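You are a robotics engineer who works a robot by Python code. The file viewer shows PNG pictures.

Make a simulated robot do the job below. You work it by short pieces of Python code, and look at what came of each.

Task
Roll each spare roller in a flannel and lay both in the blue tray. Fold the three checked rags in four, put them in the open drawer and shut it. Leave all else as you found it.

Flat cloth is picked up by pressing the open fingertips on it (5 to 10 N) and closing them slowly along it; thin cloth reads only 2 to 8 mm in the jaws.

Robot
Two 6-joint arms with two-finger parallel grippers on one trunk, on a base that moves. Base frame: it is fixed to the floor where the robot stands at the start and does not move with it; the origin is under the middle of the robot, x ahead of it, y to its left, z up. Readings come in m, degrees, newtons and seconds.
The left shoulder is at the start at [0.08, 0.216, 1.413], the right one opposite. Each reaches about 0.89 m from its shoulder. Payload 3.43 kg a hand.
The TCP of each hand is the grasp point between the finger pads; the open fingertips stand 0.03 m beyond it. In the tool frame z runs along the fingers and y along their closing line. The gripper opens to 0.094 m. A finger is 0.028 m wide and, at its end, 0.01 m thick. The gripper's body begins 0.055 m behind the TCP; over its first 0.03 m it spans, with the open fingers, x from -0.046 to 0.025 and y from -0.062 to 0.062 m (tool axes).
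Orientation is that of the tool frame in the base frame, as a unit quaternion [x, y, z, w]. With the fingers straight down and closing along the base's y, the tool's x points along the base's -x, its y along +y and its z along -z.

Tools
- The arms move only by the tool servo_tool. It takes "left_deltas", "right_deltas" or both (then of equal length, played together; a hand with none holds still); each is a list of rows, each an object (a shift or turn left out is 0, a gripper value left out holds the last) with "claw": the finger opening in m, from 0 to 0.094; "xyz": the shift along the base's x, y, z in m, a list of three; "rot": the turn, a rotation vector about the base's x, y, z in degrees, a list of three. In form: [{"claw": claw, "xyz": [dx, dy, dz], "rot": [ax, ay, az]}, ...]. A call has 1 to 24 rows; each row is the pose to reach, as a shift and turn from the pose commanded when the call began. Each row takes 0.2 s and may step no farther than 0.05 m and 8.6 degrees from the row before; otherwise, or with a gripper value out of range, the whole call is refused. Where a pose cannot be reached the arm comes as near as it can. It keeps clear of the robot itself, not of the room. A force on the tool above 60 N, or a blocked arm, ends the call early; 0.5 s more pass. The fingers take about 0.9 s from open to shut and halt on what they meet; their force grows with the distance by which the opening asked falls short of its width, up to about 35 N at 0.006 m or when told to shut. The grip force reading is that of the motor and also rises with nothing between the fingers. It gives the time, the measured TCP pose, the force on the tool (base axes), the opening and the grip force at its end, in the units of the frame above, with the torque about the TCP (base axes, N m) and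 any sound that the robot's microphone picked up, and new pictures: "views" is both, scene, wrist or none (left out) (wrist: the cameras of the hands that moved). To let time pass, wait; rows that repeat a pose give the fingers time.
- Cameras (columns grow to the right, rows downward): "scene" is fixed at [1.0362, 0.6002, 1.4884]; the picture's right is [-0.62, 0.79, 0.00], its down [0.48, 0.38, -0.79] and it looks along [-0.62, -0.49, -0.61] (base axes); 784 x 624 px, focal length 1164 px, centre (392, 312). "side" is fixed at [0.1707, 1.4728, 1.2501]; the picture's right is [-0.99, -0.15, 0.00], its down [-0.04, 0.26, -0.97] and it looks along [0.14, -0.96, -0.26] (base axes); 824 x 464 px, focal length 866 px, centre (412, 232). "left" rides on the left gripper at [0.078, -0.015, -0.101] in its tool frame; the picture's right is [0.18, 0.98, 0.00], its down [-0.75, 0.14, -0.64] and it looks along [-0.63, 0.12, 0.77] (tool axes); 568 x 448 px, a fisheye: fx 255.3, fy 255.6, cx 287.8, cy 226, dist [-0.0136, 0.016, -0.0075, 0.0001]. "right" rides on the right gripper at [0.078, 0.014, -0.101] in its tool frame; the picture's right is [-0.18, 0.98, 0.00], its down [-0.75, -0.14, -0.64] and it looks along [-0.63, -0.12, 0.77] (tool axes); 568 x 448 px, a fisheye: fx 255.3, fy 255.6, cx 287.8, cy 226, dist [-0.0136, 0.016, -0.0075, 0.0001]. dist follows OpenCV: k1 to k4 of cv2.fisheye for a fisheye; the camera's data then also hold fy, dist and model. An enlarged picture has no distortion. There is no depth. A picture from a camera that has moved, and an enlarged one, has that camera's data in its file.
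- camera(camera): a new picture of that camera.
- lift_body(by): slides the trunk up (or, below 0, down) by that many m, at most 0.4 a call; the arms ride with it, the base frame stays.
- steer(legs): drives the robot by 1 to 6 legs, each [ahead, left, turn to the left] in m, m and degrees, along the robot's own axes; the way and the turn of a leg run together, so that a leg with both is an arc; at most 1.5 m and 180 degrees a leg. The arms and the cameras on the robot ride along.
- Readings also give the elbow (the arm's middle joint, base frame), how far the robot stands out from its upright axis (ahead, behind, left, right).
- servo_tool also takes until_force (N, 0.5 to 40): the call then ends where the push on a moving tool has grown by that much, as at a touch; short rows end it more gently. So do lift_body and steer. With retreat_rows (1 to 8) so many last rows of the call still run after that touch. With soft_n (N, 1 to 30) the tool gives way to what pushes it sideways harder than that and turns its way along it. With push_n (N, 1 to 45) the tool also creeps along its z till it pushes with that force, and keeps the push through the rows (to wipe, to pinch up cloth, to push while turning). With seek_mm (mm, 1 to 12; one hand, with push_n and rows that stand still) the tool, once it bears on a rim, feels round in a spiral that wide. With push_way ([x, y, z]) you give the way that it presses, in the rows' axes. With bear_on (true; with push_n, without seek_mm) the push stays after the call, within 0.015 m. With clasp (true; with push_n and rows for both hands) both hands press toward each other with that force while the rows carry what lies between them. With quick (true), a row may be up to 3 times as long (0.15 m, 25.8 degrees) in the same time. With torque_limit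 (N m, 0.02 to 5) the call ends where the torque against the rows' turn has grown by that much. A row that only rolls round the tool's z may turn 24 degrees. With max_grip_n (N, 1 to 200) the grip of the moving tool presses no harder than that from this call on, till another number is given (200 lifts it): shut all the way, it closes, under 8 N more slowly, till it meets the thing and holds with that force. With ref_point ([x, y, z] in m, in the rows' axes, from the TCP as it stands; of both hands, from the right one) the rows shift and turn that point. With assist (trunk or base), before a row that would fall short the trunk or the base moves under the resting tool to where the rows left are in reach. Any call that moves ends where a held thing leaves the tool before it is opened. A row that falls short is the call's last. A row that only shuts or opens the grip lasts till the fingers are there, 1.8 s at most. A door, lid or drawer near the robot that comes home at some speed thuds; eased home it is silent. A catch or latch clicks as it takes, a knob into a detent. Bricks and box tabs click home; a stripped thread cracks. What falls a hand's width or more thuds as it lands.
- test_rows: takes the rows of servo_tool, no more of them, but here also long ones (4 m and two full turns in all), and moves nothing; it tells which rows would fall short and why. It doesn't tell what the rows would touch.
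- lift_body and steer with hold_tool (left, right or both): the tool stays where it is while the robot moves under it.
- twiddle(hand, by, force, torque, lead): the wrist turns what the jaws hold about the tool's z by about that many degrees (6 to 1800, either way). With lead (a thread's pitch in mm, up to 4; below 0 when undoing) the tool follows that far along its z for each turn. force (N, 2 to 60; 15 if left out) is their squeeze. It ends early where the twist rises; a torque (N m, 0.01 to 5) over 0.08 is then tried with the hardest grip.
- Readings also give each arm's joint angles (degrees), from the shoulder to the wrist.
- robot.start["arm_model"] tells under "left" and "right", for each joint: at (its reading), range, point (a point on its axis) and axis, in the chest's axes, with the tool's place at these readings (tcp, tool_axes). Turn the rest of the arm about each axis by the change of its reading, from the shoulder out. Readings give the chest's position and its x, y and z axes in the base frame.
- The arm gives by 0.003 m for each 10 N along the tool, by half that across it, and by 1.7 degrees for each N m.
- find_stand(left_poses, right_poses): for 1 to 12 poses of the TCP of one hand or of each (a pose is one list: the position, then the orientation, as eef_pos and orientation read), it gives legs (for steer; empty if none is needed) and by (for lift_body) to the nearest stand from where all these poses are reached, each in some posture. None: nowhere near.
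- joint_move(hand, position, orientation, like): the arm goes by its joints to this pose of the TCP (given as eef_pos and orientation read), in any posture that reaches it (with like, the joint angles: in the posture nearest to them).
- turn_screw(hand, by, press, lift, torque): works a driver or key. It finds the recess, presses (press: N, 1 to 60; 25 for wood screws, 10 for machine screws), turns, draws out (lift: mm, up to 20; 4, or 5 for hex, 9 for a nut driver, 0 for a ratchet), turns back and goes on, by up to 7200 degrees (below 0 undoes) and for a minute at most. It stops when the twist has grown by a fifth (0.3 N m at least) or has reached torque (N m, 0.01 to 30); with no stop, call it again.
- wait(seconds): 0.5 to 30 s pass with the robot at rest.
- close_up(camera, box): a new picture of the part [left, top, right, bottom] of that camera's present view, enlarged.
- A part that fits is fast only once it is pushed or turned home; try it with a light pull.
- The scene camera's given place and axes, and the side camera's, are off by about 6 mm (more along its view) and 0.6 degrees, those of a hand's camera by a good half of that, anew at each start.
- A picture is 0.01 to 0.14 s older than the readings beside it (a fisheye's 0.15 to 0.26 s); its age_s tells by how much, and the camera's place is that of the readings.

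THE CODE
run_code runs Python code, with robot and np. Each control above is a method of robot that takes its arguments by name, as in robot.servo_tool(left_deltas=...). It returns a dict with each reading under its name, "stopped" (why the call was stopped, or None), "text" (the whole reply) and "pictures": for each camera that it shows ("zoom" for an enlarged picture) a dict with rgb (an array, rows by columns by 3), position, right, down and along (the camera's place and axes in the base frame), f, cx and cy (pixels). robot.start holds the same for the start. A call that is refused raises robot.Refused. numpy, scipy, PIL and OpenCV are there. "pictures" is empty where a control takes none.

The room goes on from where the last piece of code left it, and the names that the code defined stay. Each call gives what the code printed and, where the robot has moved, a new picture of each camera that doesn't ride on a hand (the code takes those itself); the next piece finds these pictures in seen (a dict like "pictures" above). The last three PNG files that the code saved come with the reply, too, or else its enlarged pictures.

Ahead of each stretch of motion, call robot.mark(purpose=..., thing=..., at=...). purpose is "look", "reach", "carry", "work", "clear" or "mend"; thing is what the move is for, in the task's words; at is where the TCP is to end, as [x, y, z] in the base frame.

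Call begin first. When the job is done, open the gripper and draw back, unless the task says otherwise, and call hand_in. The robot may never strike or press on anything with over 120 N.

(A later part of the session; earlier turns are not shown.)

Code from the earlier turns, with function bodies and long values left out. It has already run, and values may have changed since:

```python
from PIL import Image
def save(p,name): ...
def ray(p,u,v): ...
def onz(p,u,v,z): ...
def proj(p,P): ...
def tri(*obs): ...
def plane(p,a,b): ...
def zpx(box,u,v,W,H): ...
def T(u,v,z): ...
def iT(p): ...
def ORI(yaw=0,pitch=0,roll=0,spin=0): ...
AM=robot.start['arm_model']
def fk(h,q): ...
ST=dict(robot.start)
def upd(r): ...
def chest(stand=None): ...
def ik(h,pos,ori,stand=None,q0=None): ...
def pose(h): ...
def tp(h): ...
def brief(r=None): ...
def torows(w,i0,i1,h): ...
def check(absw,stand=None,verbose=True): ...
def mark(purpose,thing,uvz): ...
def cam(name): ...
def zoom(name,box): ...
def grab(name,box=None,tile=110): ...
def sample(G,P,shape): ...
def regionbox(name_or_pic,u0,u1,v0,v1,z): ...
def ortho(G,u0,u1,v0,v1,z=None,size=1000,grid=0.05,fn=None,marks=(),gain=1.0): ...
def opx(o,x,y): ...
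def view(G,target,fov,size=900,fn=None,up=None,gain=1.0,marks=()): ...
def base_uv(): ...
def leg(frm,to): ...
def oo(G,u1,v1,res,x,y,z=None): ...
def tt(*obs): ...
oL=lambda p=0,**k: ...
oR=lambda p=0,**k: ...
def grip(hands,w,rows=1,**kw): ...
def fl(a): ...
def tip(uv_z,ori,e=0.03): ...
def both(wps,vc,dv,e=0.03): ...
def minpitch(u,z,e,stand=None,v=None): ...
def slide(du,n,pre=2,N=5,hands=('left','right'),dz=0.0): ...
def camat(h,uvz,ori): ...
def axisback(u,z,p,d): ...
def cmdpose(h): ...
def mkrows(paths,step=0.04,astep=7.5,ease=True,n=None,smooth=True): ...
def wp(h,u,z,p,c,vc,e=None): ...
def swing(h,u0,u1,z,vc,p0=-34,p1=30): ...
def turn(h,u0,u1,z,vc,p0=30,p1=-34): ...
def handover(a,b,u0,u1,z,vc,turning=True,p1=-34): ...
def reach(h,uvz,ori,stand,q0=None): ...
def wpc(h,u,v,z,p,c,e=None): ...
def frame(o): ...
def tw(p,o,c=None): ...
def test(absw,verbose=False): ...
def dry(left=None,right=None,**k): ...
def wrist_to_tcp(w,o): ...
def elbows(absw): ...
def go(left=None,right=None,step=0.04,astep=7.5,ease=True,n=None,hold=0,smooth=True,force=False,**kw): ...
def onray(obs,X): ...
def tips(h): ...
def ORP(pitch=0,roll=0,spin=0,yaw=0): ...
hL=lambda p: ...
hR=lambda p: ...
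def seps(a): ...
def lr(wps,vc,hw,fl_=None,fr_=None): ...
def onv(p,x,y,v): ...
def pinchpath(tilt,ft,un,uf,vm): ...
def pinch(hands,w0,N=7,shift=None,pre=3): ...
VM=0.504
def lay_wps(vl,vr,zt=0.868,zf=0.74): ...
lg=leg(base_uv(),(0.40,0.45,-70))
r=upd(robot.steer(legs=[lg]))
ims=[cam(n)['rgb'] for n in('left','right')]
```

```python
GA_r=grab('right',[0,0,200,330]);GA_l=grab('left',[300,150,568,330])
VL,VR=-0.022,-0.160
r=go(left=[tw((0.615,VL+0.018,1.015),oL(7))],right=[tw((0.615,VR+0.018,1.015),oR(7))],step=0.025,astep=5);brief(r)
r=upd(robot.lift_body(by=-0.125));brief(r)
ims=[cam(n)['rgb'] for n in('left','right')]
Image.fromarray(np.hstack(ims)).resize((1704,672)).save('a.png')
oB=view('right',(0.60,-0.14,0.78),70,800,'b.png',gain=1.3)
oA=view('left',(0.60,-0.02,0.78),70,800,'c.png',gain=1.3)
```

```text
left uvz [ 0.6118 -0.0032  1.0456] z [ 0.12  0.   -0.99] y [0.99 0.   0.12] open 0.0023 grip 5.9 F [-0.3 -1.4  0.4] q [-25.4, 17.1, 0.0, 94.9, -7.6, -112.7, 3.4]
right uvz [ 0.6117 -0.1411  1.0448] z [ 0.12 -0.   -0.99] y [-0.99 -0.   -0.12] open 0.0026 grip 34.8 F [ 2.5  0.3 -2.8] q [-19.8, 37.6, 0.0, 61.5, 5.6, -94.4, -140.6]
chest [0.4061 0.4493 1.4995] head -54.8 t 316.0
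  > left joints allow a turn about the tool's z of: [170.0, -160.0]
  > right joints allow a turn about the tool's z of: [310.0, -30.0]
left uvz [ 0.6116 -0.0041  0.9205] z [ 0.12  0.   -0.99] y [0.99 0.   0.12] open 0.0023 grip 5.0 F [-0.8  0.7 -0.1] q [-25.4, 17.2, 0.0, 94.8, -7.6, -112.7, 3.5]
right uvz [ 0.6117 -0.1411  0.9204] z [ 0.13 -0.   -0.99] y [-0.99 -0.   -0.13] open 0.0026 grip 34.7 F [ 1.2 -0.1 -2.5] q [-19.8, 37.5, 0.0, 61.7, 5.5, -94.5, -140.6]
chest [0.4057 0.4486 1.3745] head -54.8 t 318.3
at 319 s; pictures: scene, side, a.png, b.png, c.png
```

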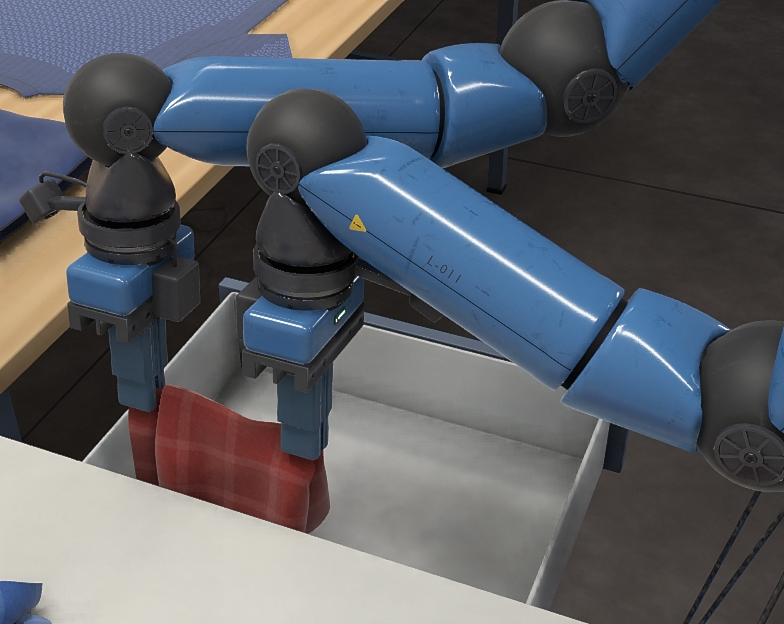

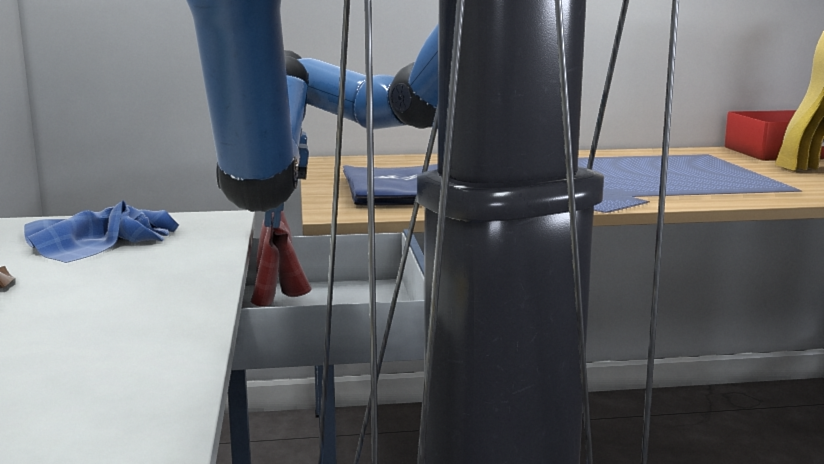

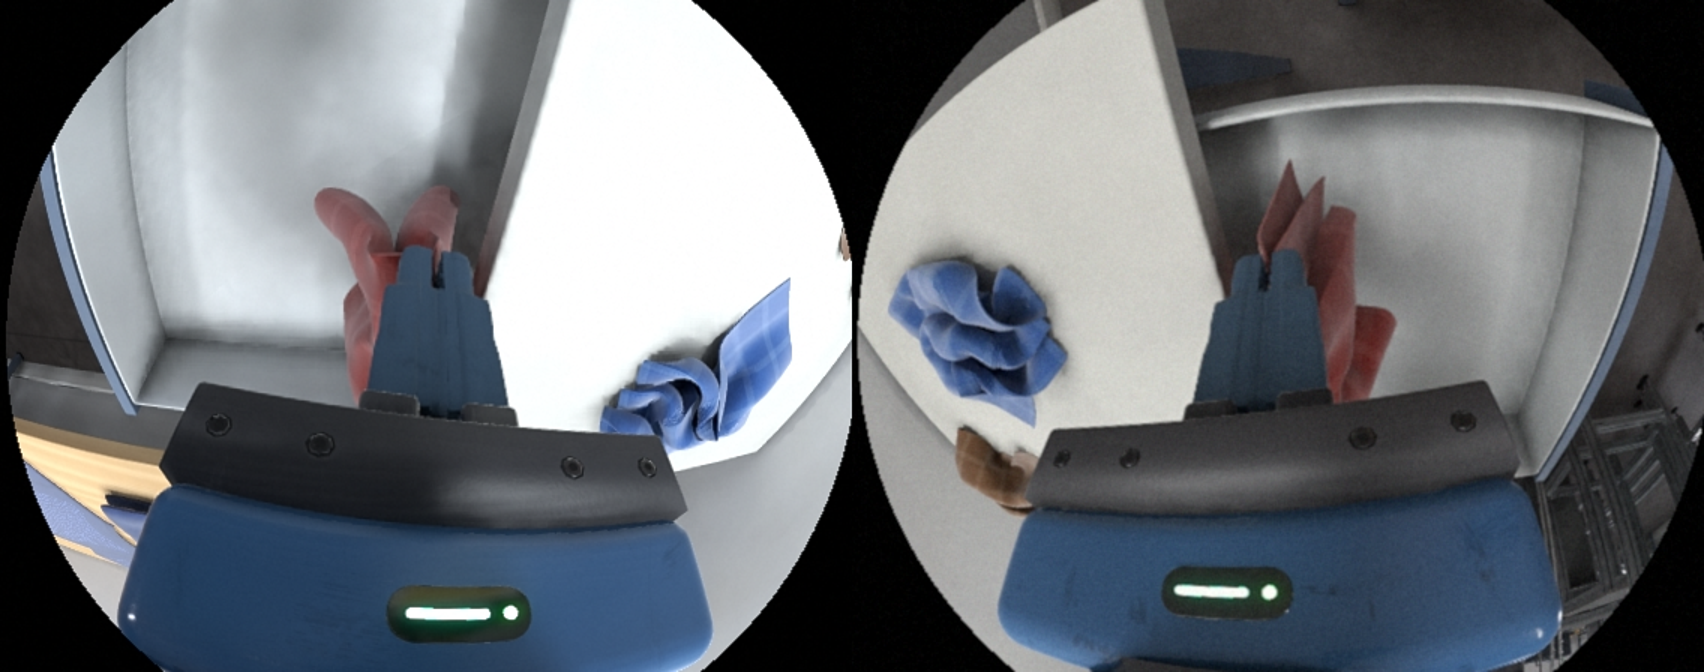

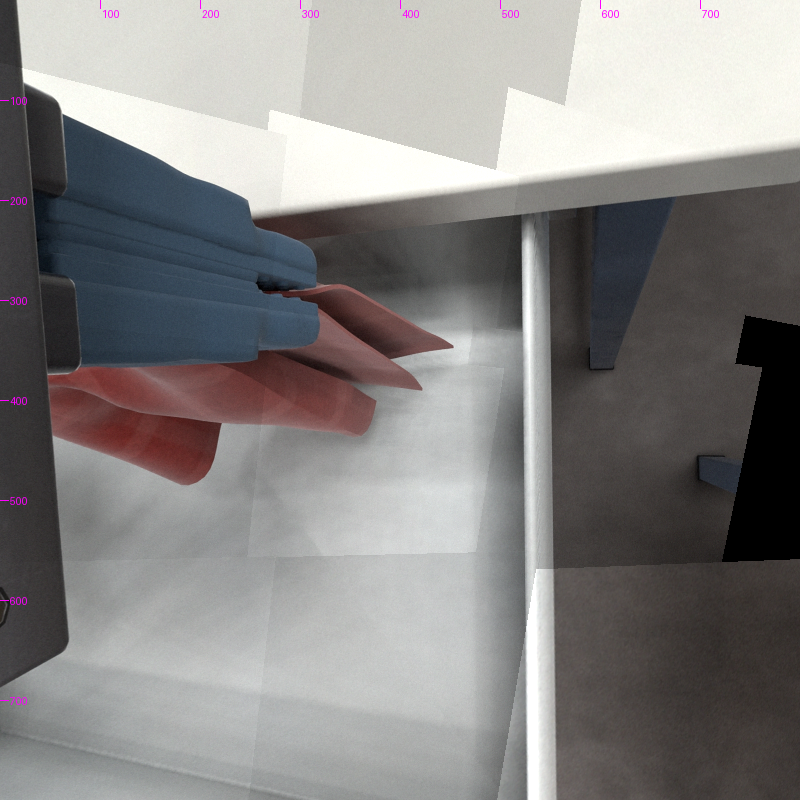

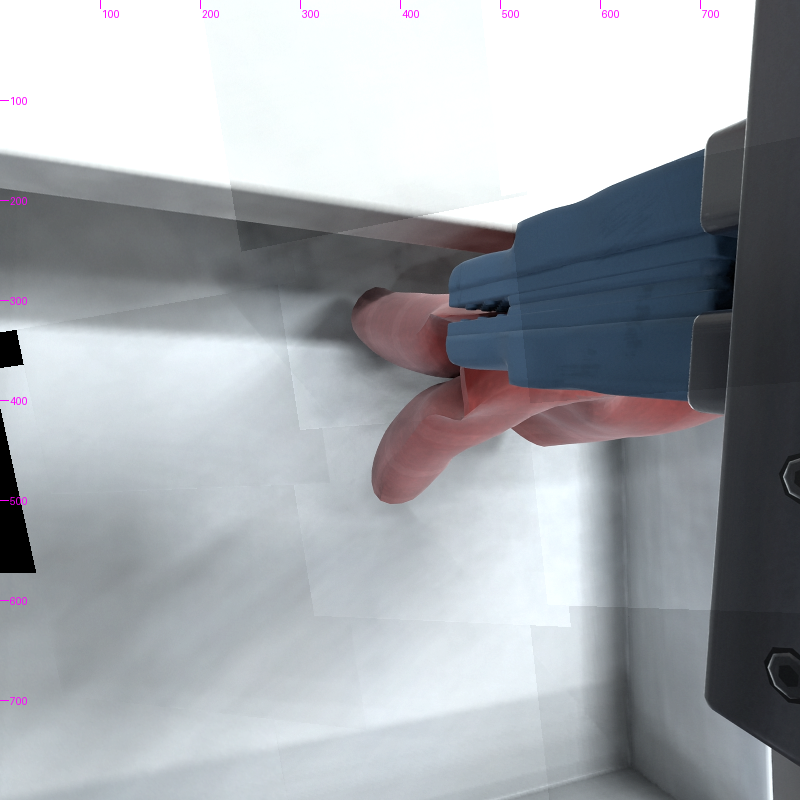

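```python
mark('carry','red checked rag',(0.47,VL,0.775))
def both(W,vl,vr): return dict(left=[tw((u,vl+dv,z),oL(p)) for u,dv,z,p in W],right=[tw((u,vr+dv,z),oR(p)) for u,dv,z,p in W])
r=go(**both([(0.617,0.018,0.873,7),(0.59,0.014,0.86,8),(0.55,0.009,0.834,9),(0.525,0.006,0.81,10)],VL,VR-0.001),step=0.02);brief(r)
oB=view('right',(0.56,-0.12,0.76),70,800,'b.png',gain=1.3)
oA=view('left',(0.56,-0.03,0.76),70,800,'a.png',gain=1.3)
c=view('scene',(0.54,-0.09,0.77),20,800,'c.png',gain=1.3)
```

```text
left rows 8 maxerr 0.0 bad [] qmin [ -37.3   16.5    0.    74.1   -9.6 -112.6    3.4] qmax [-25.1  21.    0.   94.8  -7.4 -98.2  17.1] maxdq 3.9
right rows 8 maxerr 0.0 bad [] qmin [ -19.9   28.7    0.    57.4    5.5  -94.5 -151. ] qmax [ -10.1   38.     0.    62.9    8.7  -85.8 -140.6] maxdq 3.2
left elbow radius [0.26, 0.259, 0.256, 0.252, 0.249, 0.246, 0.243, 0.241, 0.24]
right elbow radius [0.341, 0.343, 0.343, 0.34, 0.338, 0.337, 0.336, 0.335, 0.335]
Traceback (most recent call last):
  File "code104", line 4, in <module>
    r=go(**both([(0.617,0.018,0.873,7),(0.59,0.014,0.86,8),(0.55,0.009,0.834,9),(0.525,0.006,0.81,10)],VL,VR-0.001),step=0.02);brief(r)
  File "code64", line 8, in go
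    check(absw);elbows(absw);raise RuntimeError(t['text'])
                             ^^^^^^^^^^^^^^^^^^^^^^^^^^^^^
RuntimeError: left hand would fall short: row 5, 6, 7, 8 (row 5: the arm would meet the other arm; short by 0.011 m and 0.0 degrees; the last pose is in reach with the trunk moved by 0.05 m; with assist the robot looks for a place from which the rows are in reach)
at 319 s; pictures: scene, side
```

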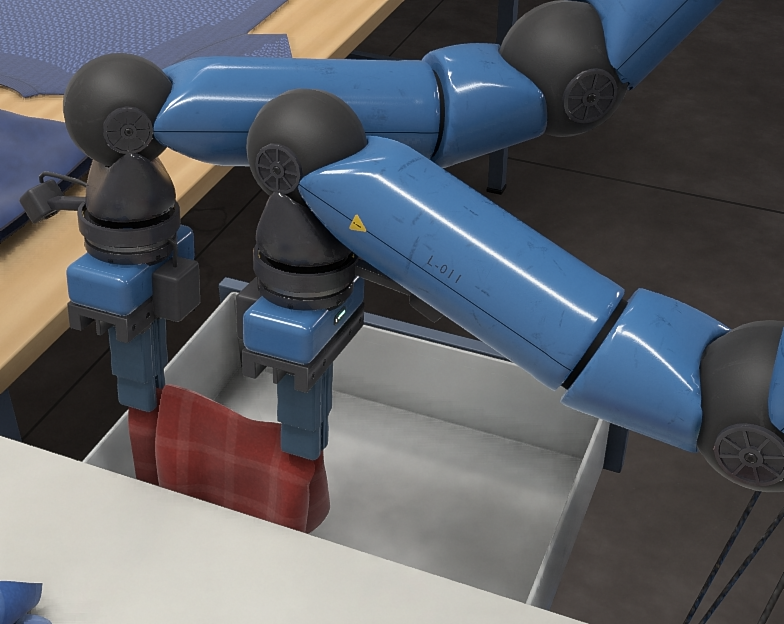

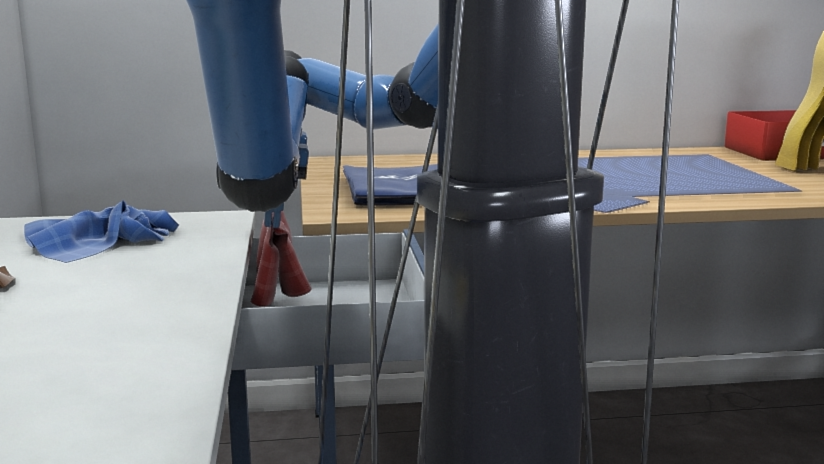

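```python
def segd(a0,a1,b0,b1):
    s=np.linspace(0,1,25)[:,None];A=a0+(a1-a0)*s;B=b0+(b1-b0)*s
    return np.linalg.norm(A[:,None]-B[None],axis=2).min()
def armgap(absw,stand=None):
    out=[];qs={h:ST[h+'_joint angles'] for h in absw}
    for i in range(len(absw['left'])):
        P={}
        for h in absw:
            p,o,c=absw[h][i];qs[h],e=ik(h,T(*p),o,stand,qs[h]);f=fk(h,qs[h]);P[h]=(f[2][3],f[2][5],f[0])
        out.append(round(float(min(segd(P['left'][a],P['left'][a+1],P['right'][b],P['right'][b+1]) for a in(0,1) for b in(0,1))),3))
    return out
W=[(0.617,0.018,0.873),(0.59,0.014,0.86),(0.55,0.009,0.834),(0.515,0.005,0.80),(0.487,0.002,0.765),(0.472,0,0.744)]
def both2(W,vl,vr,pl_,rl_,pr_,rr_=0):
    n=len(W)
    return dict(left=[tw((u,vl+dv,z),ORI(pitch=np.interp(k,[0,3,5],pl_),roll=np.interp(k,[0,3,5],rl_),spin=-90)) for k,(u,dv,z) in enumerate(W)],
                right=[tw((u,vr+dv,z),ORI(pitch=np.interp(k,[0,3,5],pr_),roll=rr_,spin=90)) for k,(u,dv,z) in enumerate(W)])
for pl_,rl_,pr_ in [((7,9,10),(0,0,0),(7,9,10)),((6,2,0),(-2,-10,-12),(7,9,9)),((6,0,-4),(-2,-12,-15),(7,9,9))]:
    w=both2(W,VL,VR-0.001,pl_,rl_,pr_);a=mkrows(w,step=0.02);print(armgap(a));print(test(a)['text'][:300])
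```

```text
[0.087, 0.087, 0.086, 0.083, 0.079, 0.076, 0.073, 0.07, 0.068, 0.067, 0.066, 0.066, 0.067]
left hand would fall short: row 5, 6, 7, 8, 9, 10, 11, 12 (row 5: the arm would meet the other arm; short by 0.011 m and 0.0 degrees; another posture of the arm reaches the last pose; with assist the robot looks for a place from which the rows are in reach)
[0.087, 0.091, 0.099, 0.103, 0.105, 0.107, 0.109, 0.111, 0.113, 0.113, 0.115, 0.118, 0.121]
every row is in reach
[0.087, 0.091, 0.101, 0.107, 0.111, 0.114, 0.118, 0.121, 0.124, 0.127, 0.131, 0.137, 0.14]
every row is in reach
at 319 s; pictures: scene, side
```

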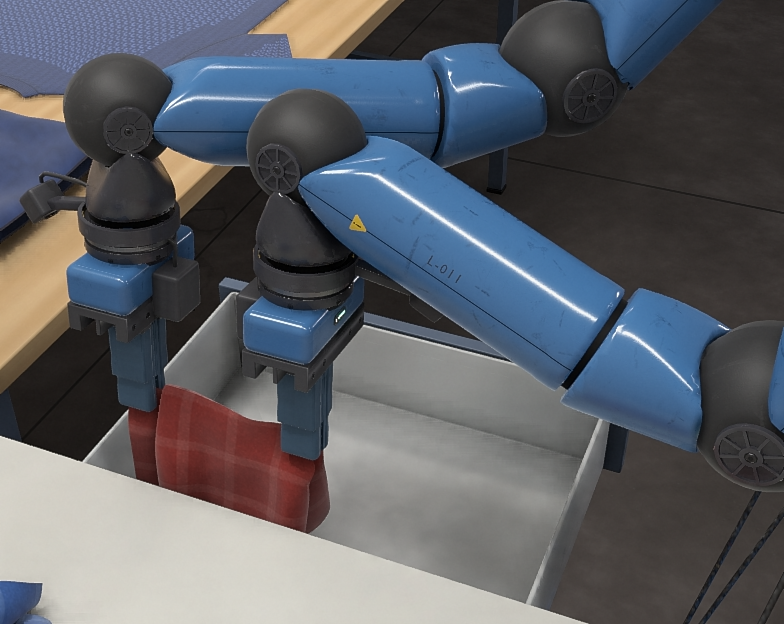

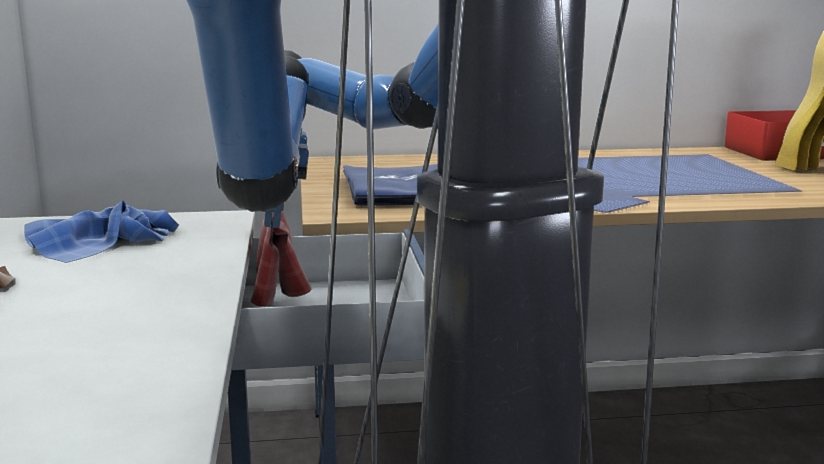

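```python
w=both2(W,VL,VR-0.001,(6,3,2),(-2,-7,-8),(7,9,9))
print(armgap(mkrows(w,step=0.02)))
r=go(left=w['left'][:4],right=w['right'][:4],step=0.02);brief(r)
oB=view('right',(0.56,-0.12,0.76),70,800,'b.png',gain=1.3)
oA=view('left',(0.56,-0.03,0.76),70,800,'a.png',gain=1.3)
c=view('scene',(0.54,-0.09,0.77),20,800,'c.png',gain=1.3)
```

```text
[0.087, 0.091, 0.098, 0.1, 0.1, 0.1, 0.102, 0.103, 0.103, 0.102, 0.102, 0.104, 0.105]
left uvz [ 0.5144 -0.0124  0.829 ] z [ 0.05 -0.12 -0.99] y [1.   0.01 0.05] open 0.0023 grip 5.6 F [0.3 0.4 0.2] q [-36.1, 15.2, 0.0, 81.1, -4.9, -90.3, 17.0]
right uvz [ 0.5111 -0.1558  0.8297] z [ 0.15 -0.   -0.99] y [-0.99  0.   -0.15] open 0.0026 grip 34.9 F [ 1.1 -0.5 -1.6] q [-9.7, 28.4, 0.0, 60.9, 7.7, -84.9, -151.5]
chest [0.4058 0.4486 1.3745] head -54.8 t 321.8
  > left joints allow a turn about the tool's z of: [190.0, -150.0]
  > right joints allow a turn about the tool's z of: [320.0, -20.0]
at 322 s; pictures: scene, side, b.png, a.png, c.png
```

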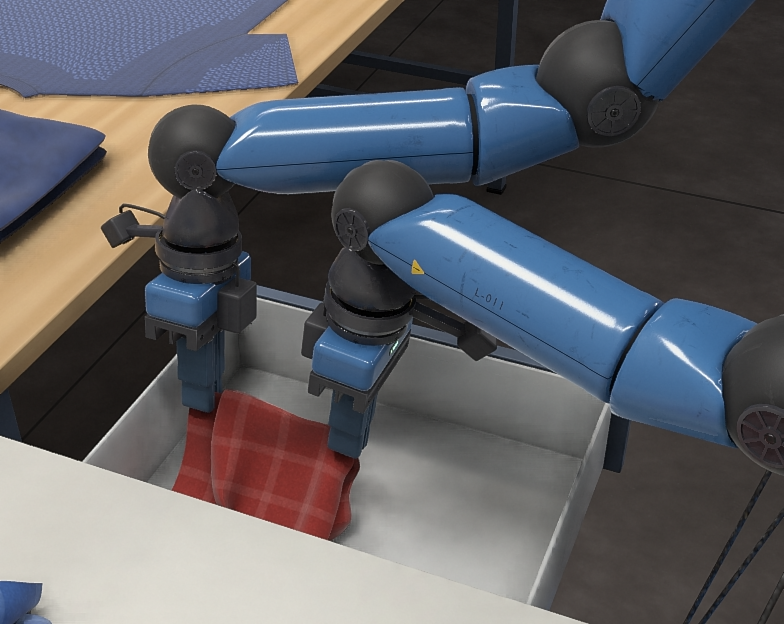

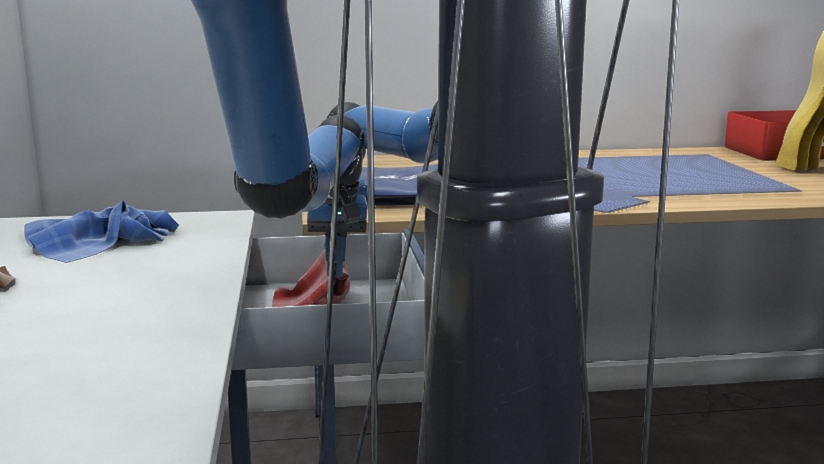

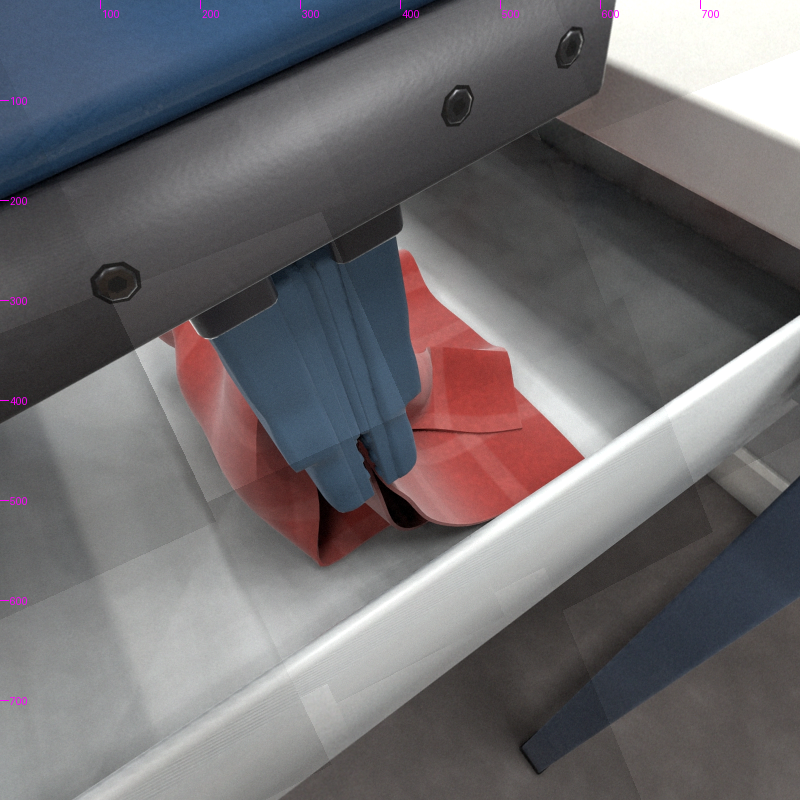

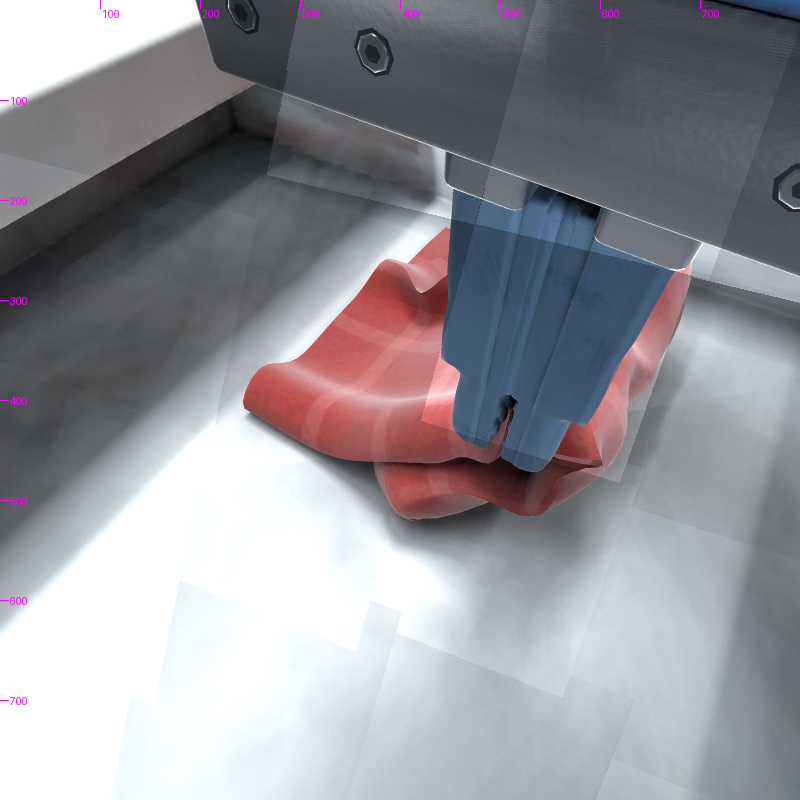

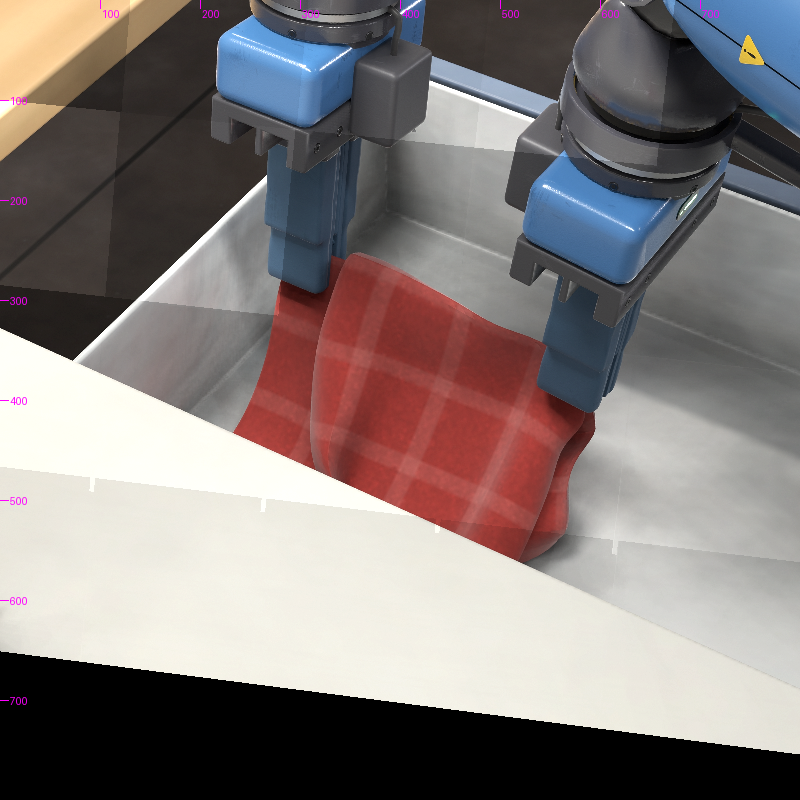

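```python
oA=view('left',(0.54,-0.02,0.75),40,900,'a.png',gain=1.1)
oB=view('right',(0.53,-0.15,0.75),40,900,'b.png',gain=1.3)
c=view('side',(0.56,-0.03,0.78),7,900,'c.png',gain=1.4)
```

```text
at 322 s; pictures: a.png, b.png, c.png
```

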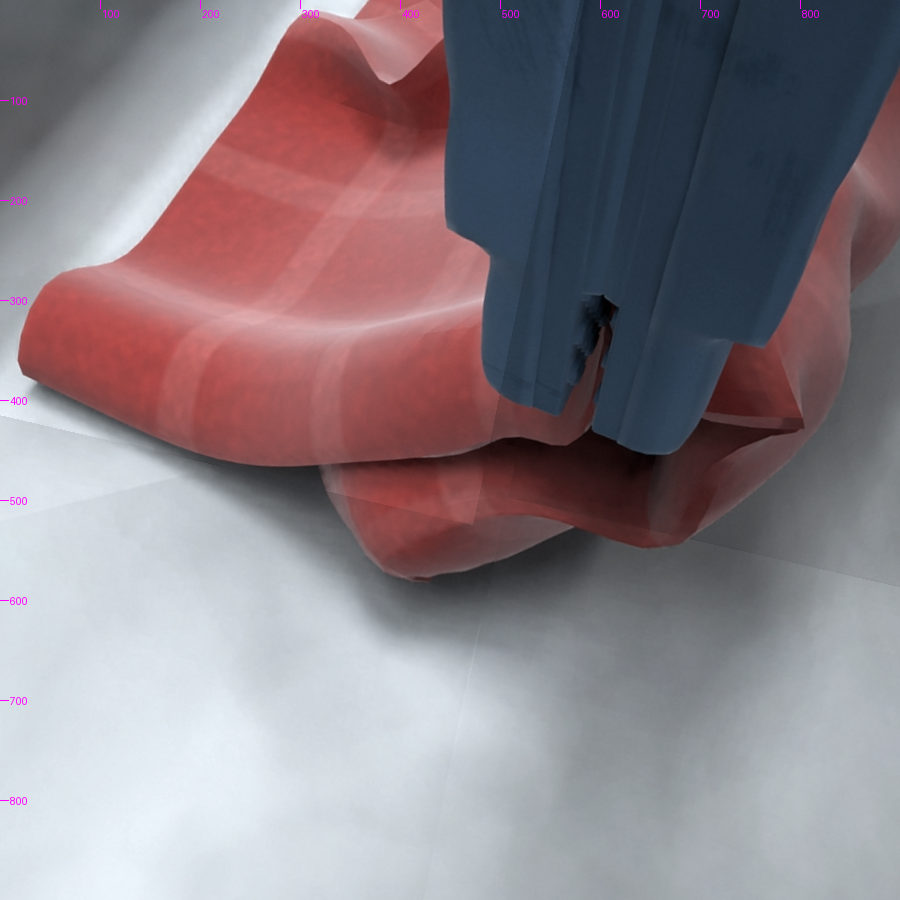

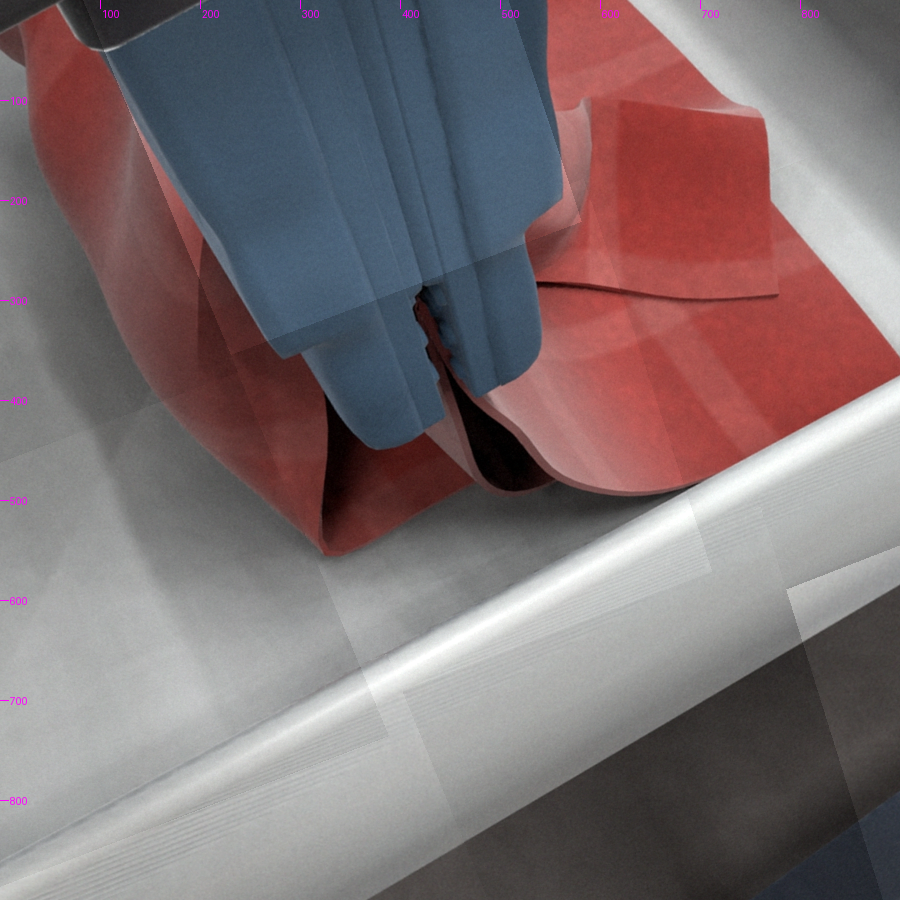

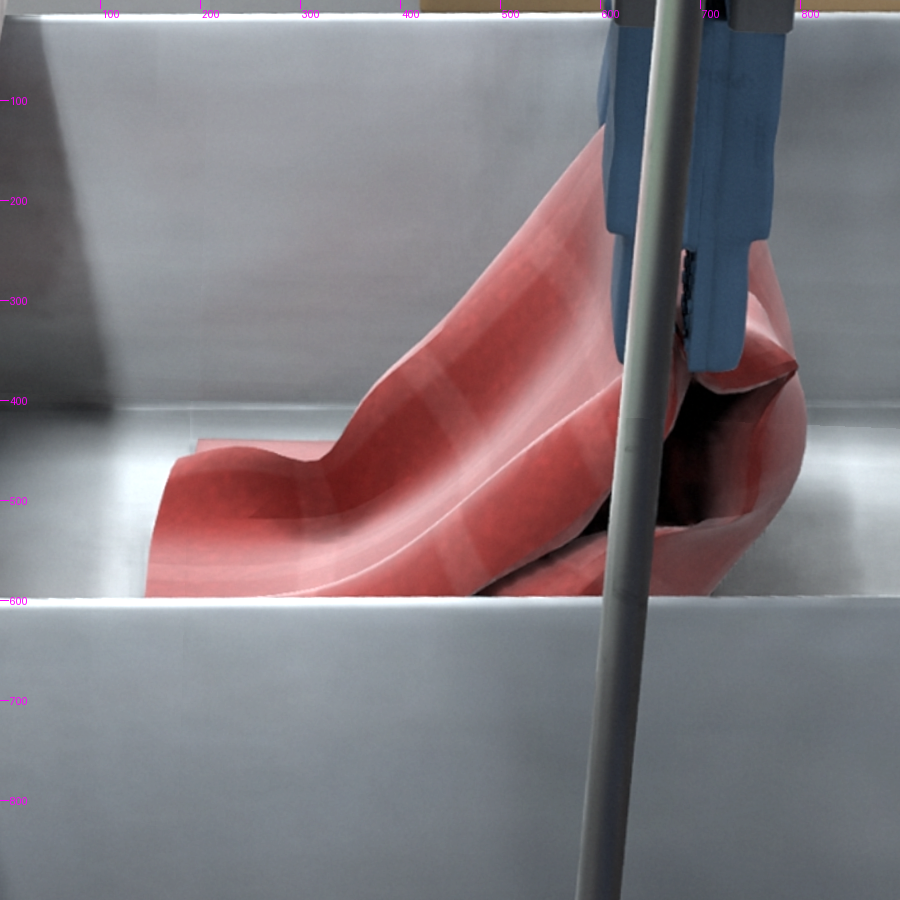

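```python
mark('carry','red checked rag',(0.435,VL,0.78))
W2=[(0.48,0.003,0.79),(0.45,0.001,0.772),(0.434,0,0.752)]
pl=[tw((u,VL+dv,z),ORI(pitch=p,roll=-8,spin=-90)) for (u,dv,z),p in zip(W2,(0,-3,-4))]
pr=[tw((u,VR+dv-0.001,z),ORI(pitch=p,spin=90)) for (u,dv,z),p in zip(W2,(6,3,2))]
print(armgap(mkrows({'left':pl,'right':pr},step=0.02)))
r=go(left=pl,right=pr,step=0.02);brief(r)
oA=view('left',(0.50,-0.03,0.74),60,900,'a.png',gain=1.1)
oB=view('right',(0.48,-0.14,0.75),60,900,'b.png',gain=1.3)
c=view('scene',(0.50,-0.09,0.75),18,900,'c.png',gain=1.3)
```

```text
[0.103, 0.102, 0.1, 0.099, 0.098, 0.098, 0.098]
left uvz [ 0.4362 -0.0187  0.7822] z [-0.07 -0.14 -0.99] y [ 1.   -0.01 -0.07] open 0.0023 grip 5.4 F [-0.4  0.   0.4] q [-42.3, 19.8, 0.0, 65.8, 0.3, -76.5, 22.7]
right uvz [ 0.4325 -0.1618  0.7818] z [ 0.04  0.01 -1.  ] y [-1.    0.   -0.04] open 0.0026 grip 35.0 F [ 1.9 -1.2 -0.8] q [-3.9, 26.7, 0.0, 55.4, 1.9, -81.5, -157.2]
chest [0.4059 0.4486 1.3745] head -54.8 t 323.6
  > left joints allow a turn about the tool's z of: [190.0, -150.0]
  > right joints allow a turn about the tool's z of: [330.0, -10.0]
at 324 s; pictures: scene, side, a.png, b.png, c.png
```

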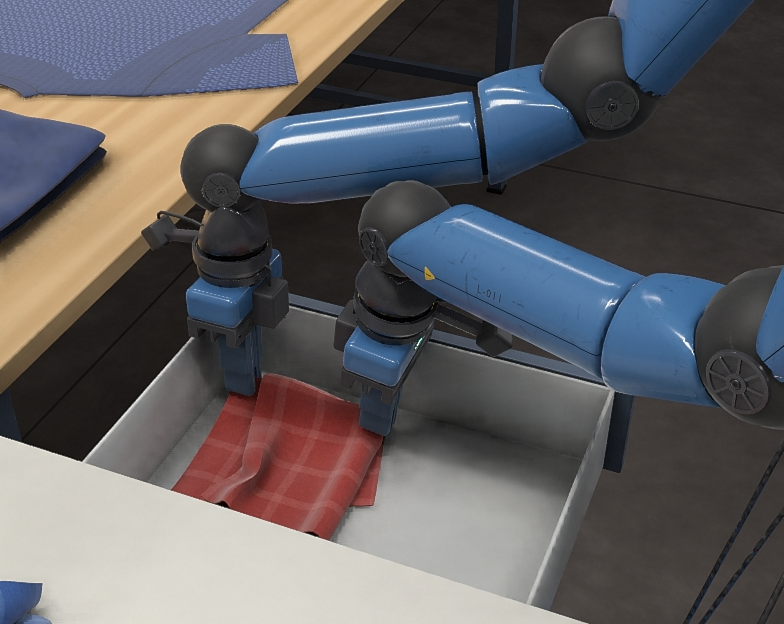

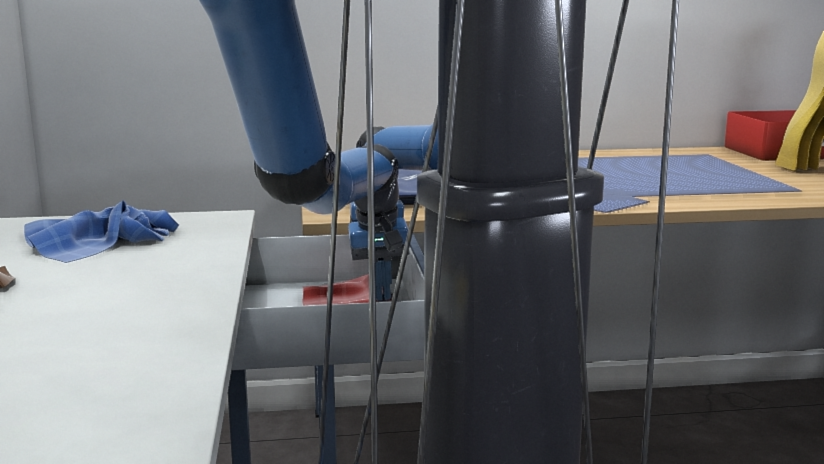

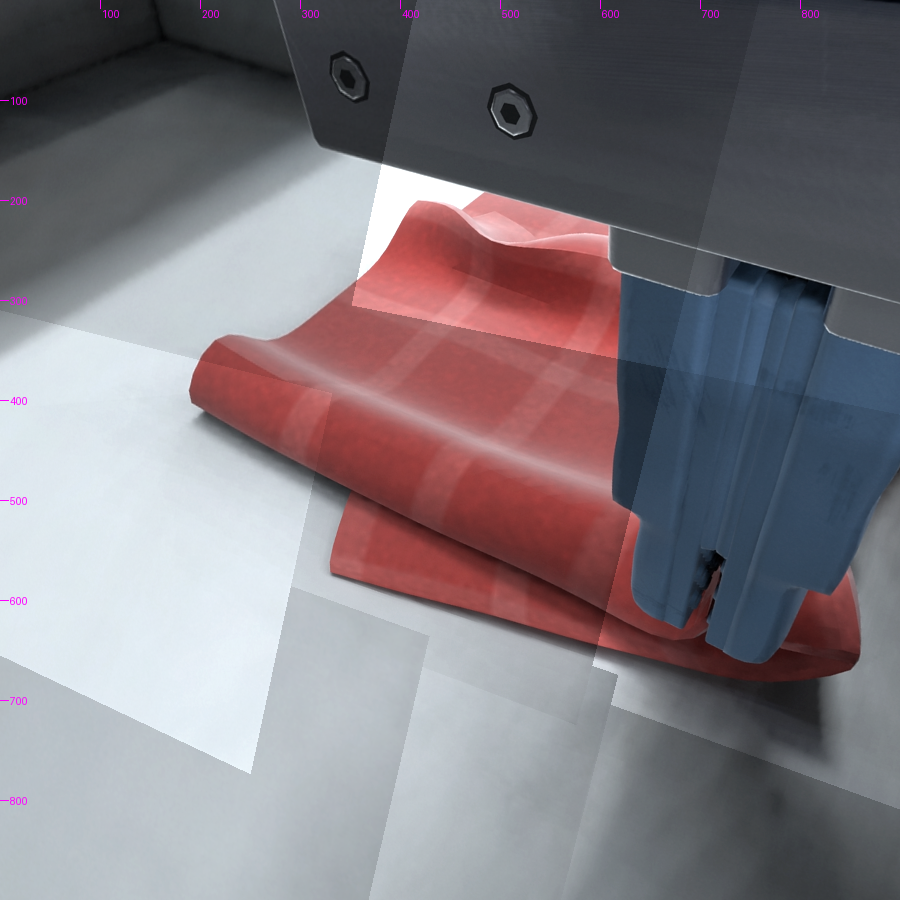

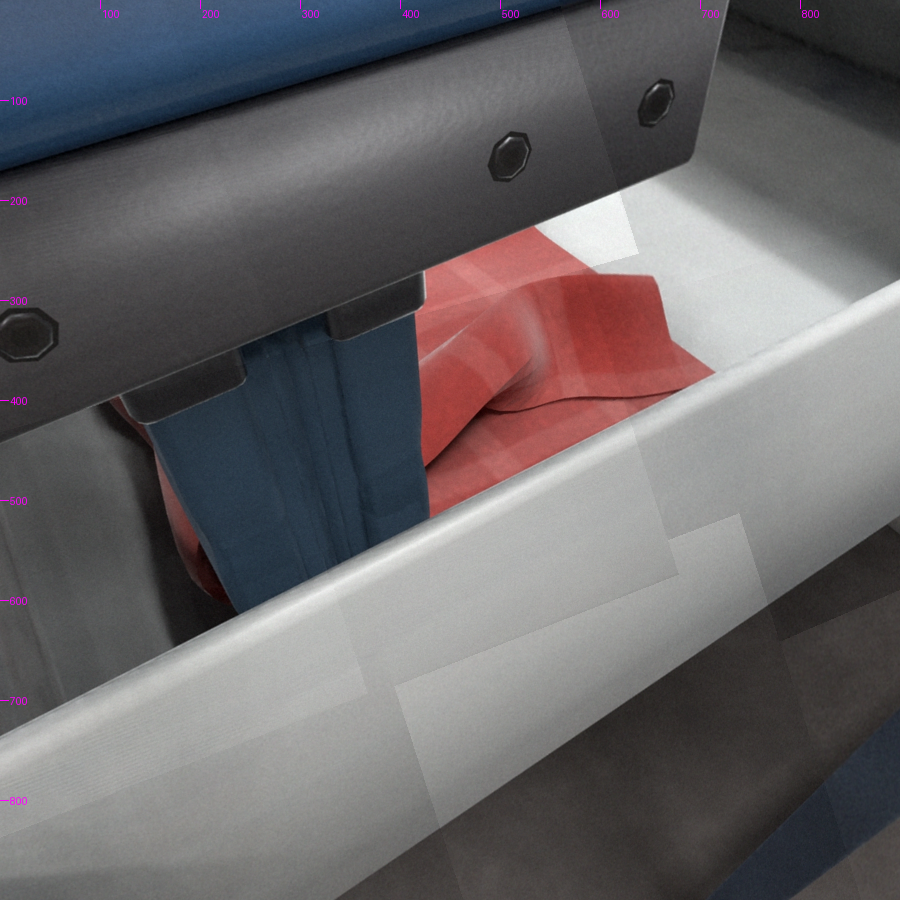

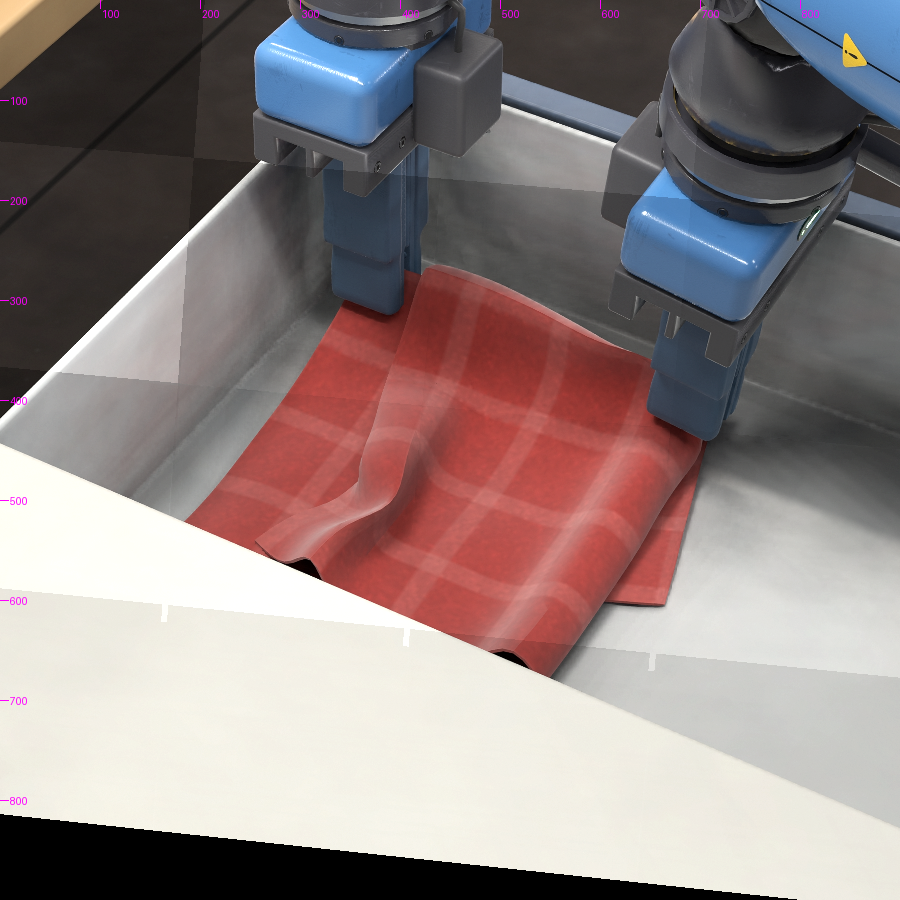

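```python
print('lower fold-corner',iT(onz(oA,332,572,0.733)),'upper fold-corner',iT(onz(oA,192,410,0.736)),'bulge',iT(onz(oA,858,655,0.745)))
print('scene lower',iT(onz(c,665,604,0.733)), 'outer corner',iT(onz(c,255,543,0.737)))
o1=ortho('left',0.38,0.66,-0.20,0.06,z=0.735,fn='a.png',grid=0.02,gain=1.1)
o2=ortho('right',0.38,0.66,-0.20,0.06,z=0.735,fn='b.png',grid=0.02,gain=1.3)
```

```text
lower fold-corner [0.504  0.0086 0.733 ] upper fold-corner [ 0.5639 -0.0074  0.736 ] bulge [ 0.408 -0.026  0.745]
scene lower [0.5159 0.0086 0.733 ] outer corner [ 0.5665 -0.1346  0.737 ]
at 324 s; pictures: a.png, b.png
```

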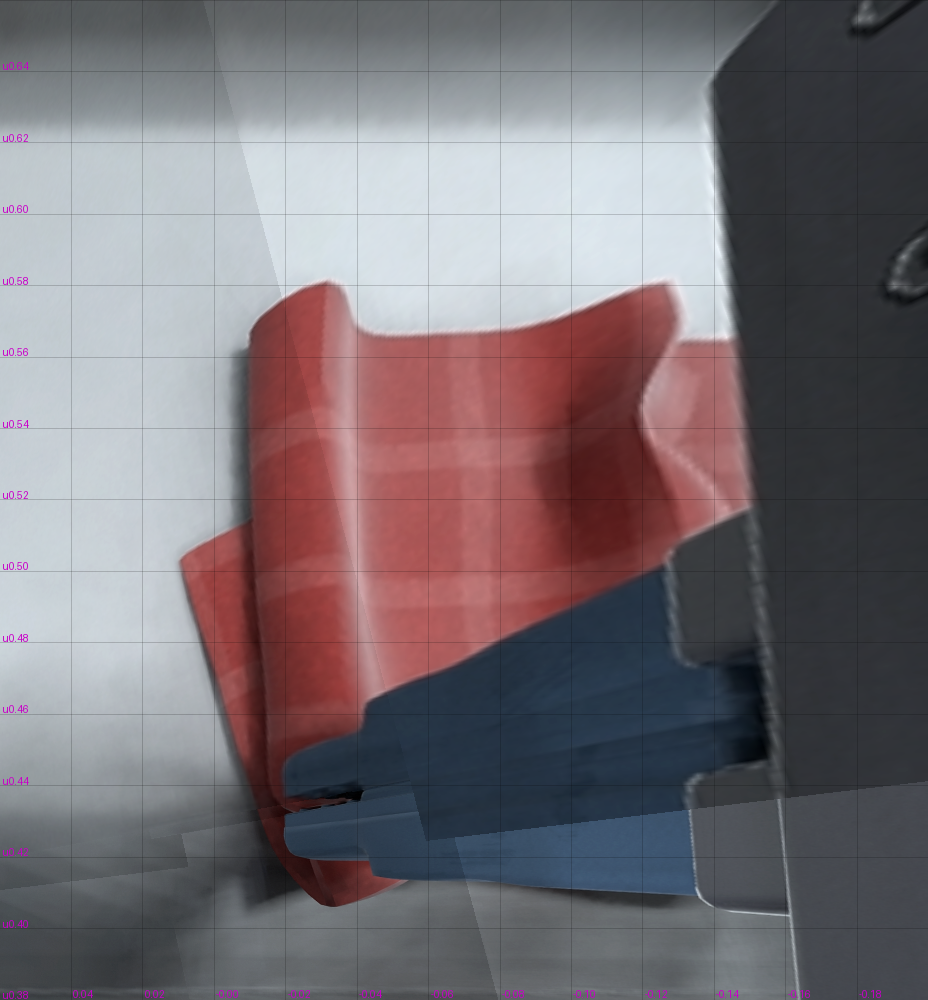

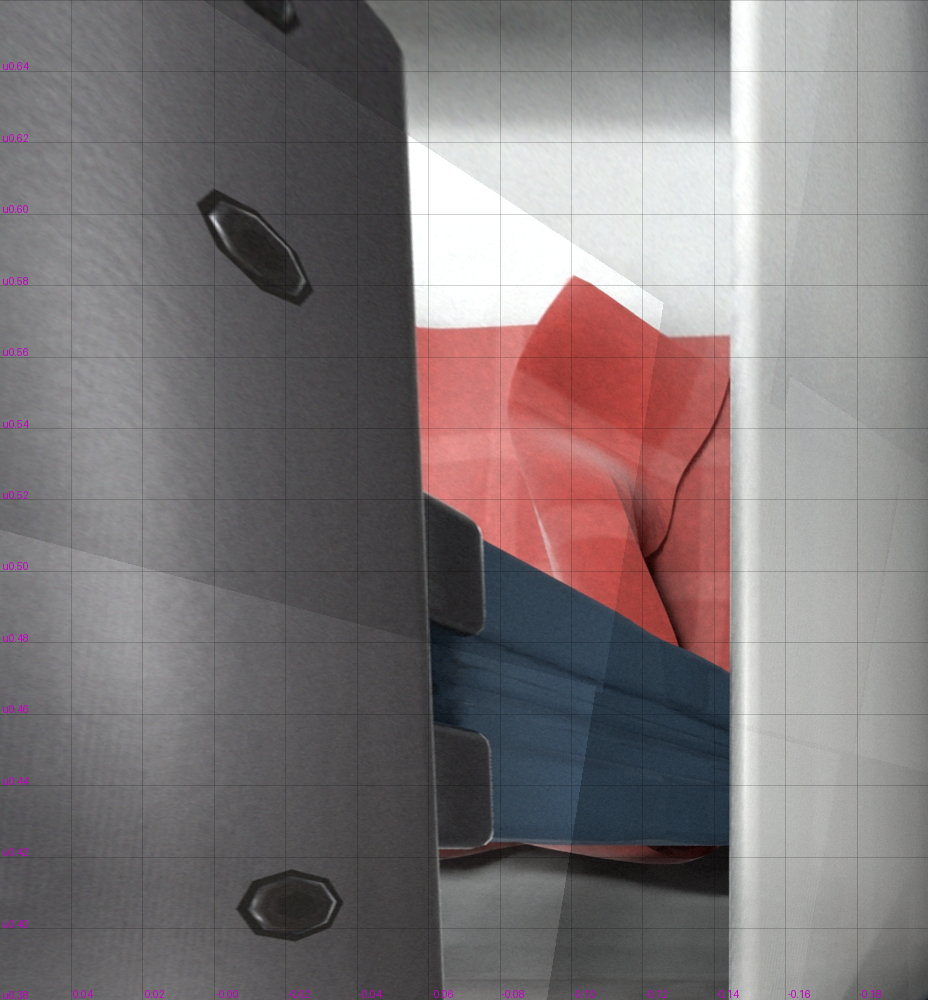

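```python
print('back corner',iT(onz(oA,160,40,0.731)))
VL,VR=-0.016,-0.154
def lay3(W,vl,vr):
    return dict(left=[tw((u,vl+dv,z),ORI(pitch=pl_,roll=rl_,spin=-90)) for u,dv,z,pl_,rl_,pr_,rr_ in W],right=[tw((u,vr+dv,z),ORI(pitch=pr_,roll=rr_,spin=90)) for u,dv,z,pl_,rl_,pr_,rr_ in W])
for rl,dp in((-10,0),(-15,0),(-15,5),(-20,3)):
    Wu=[(0.47,-0.003,0.80,3,-9,7,0),(0.54,0.004,0.86,17,-10,19,0),(0.595,0.01,0.888,28,-10,28+dp/2,0)]
    Wd=[(0.598,0.01,0.862,31,-10,31+dp/2,0),(0.575,0.006,0.825,33-dp/2,(rl-10)/2,33+dp/2,0),(0.553,0.002,0.785,35-dp,rl,35,0),(0.54,0,0.746,35-dp,rl,35,0)]
    a=mkrows(lay3(Wu+Wd,VL,VR),step=0.03);print(rl,dp,len(a['left']),armgap(a));print(test(a)['text'][:250])
```

```text
back corner [ 0.7862 -0.1879  0.731 ]
-10 0 15 [0.099, 0.096, 0.091, 0.089, 0.088, 0.088, 0.089, 0.089, 0.087, 0.084, 0.08, 0.077, 0.079, 0.087, 0.091]
left hand would fall short: row 10, 11, 12, 13, 14 (row 10: the arm would meet the other arm; short by 0.004 m and 0.0 degrees; another posture of the arm reaches the last pose; with assist the robot looks for a place from which the rows are in reach
-15 0 15 [0.099, 0.096, 0.091, 0.089, 0.088, 0.088, 0.089, 0.089, 0.087, 0.084, 0.082, 0.083, 0.089, 0.096, 0.102]
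left hand would fall short: row 11, 12 (row 11: the arm would meet the other arm; short by 0.012 m and 1.0 degrees; another posture of the arm reaches the last pose; with assist the robot looks for a place from which the rows are in reach)
-15 5 15 [0.099, 0.095, 0.092, 0.089, 0.088, 0.088, 0.089, 0.093, 0.092, 0.09, 0.092, 0.093, 0.098, 0.104, 0.108]
every row is in reach
-20 3 15 [0.099, 0.095, 0.092, 0.089, 0.088, 0.088, 0.089, 0.092, 0.09, 0.089, 0.091, 0.095, 0.103, 0.112, 0.117]
every row is in reach
at 324 s; pictures: scene, side
```

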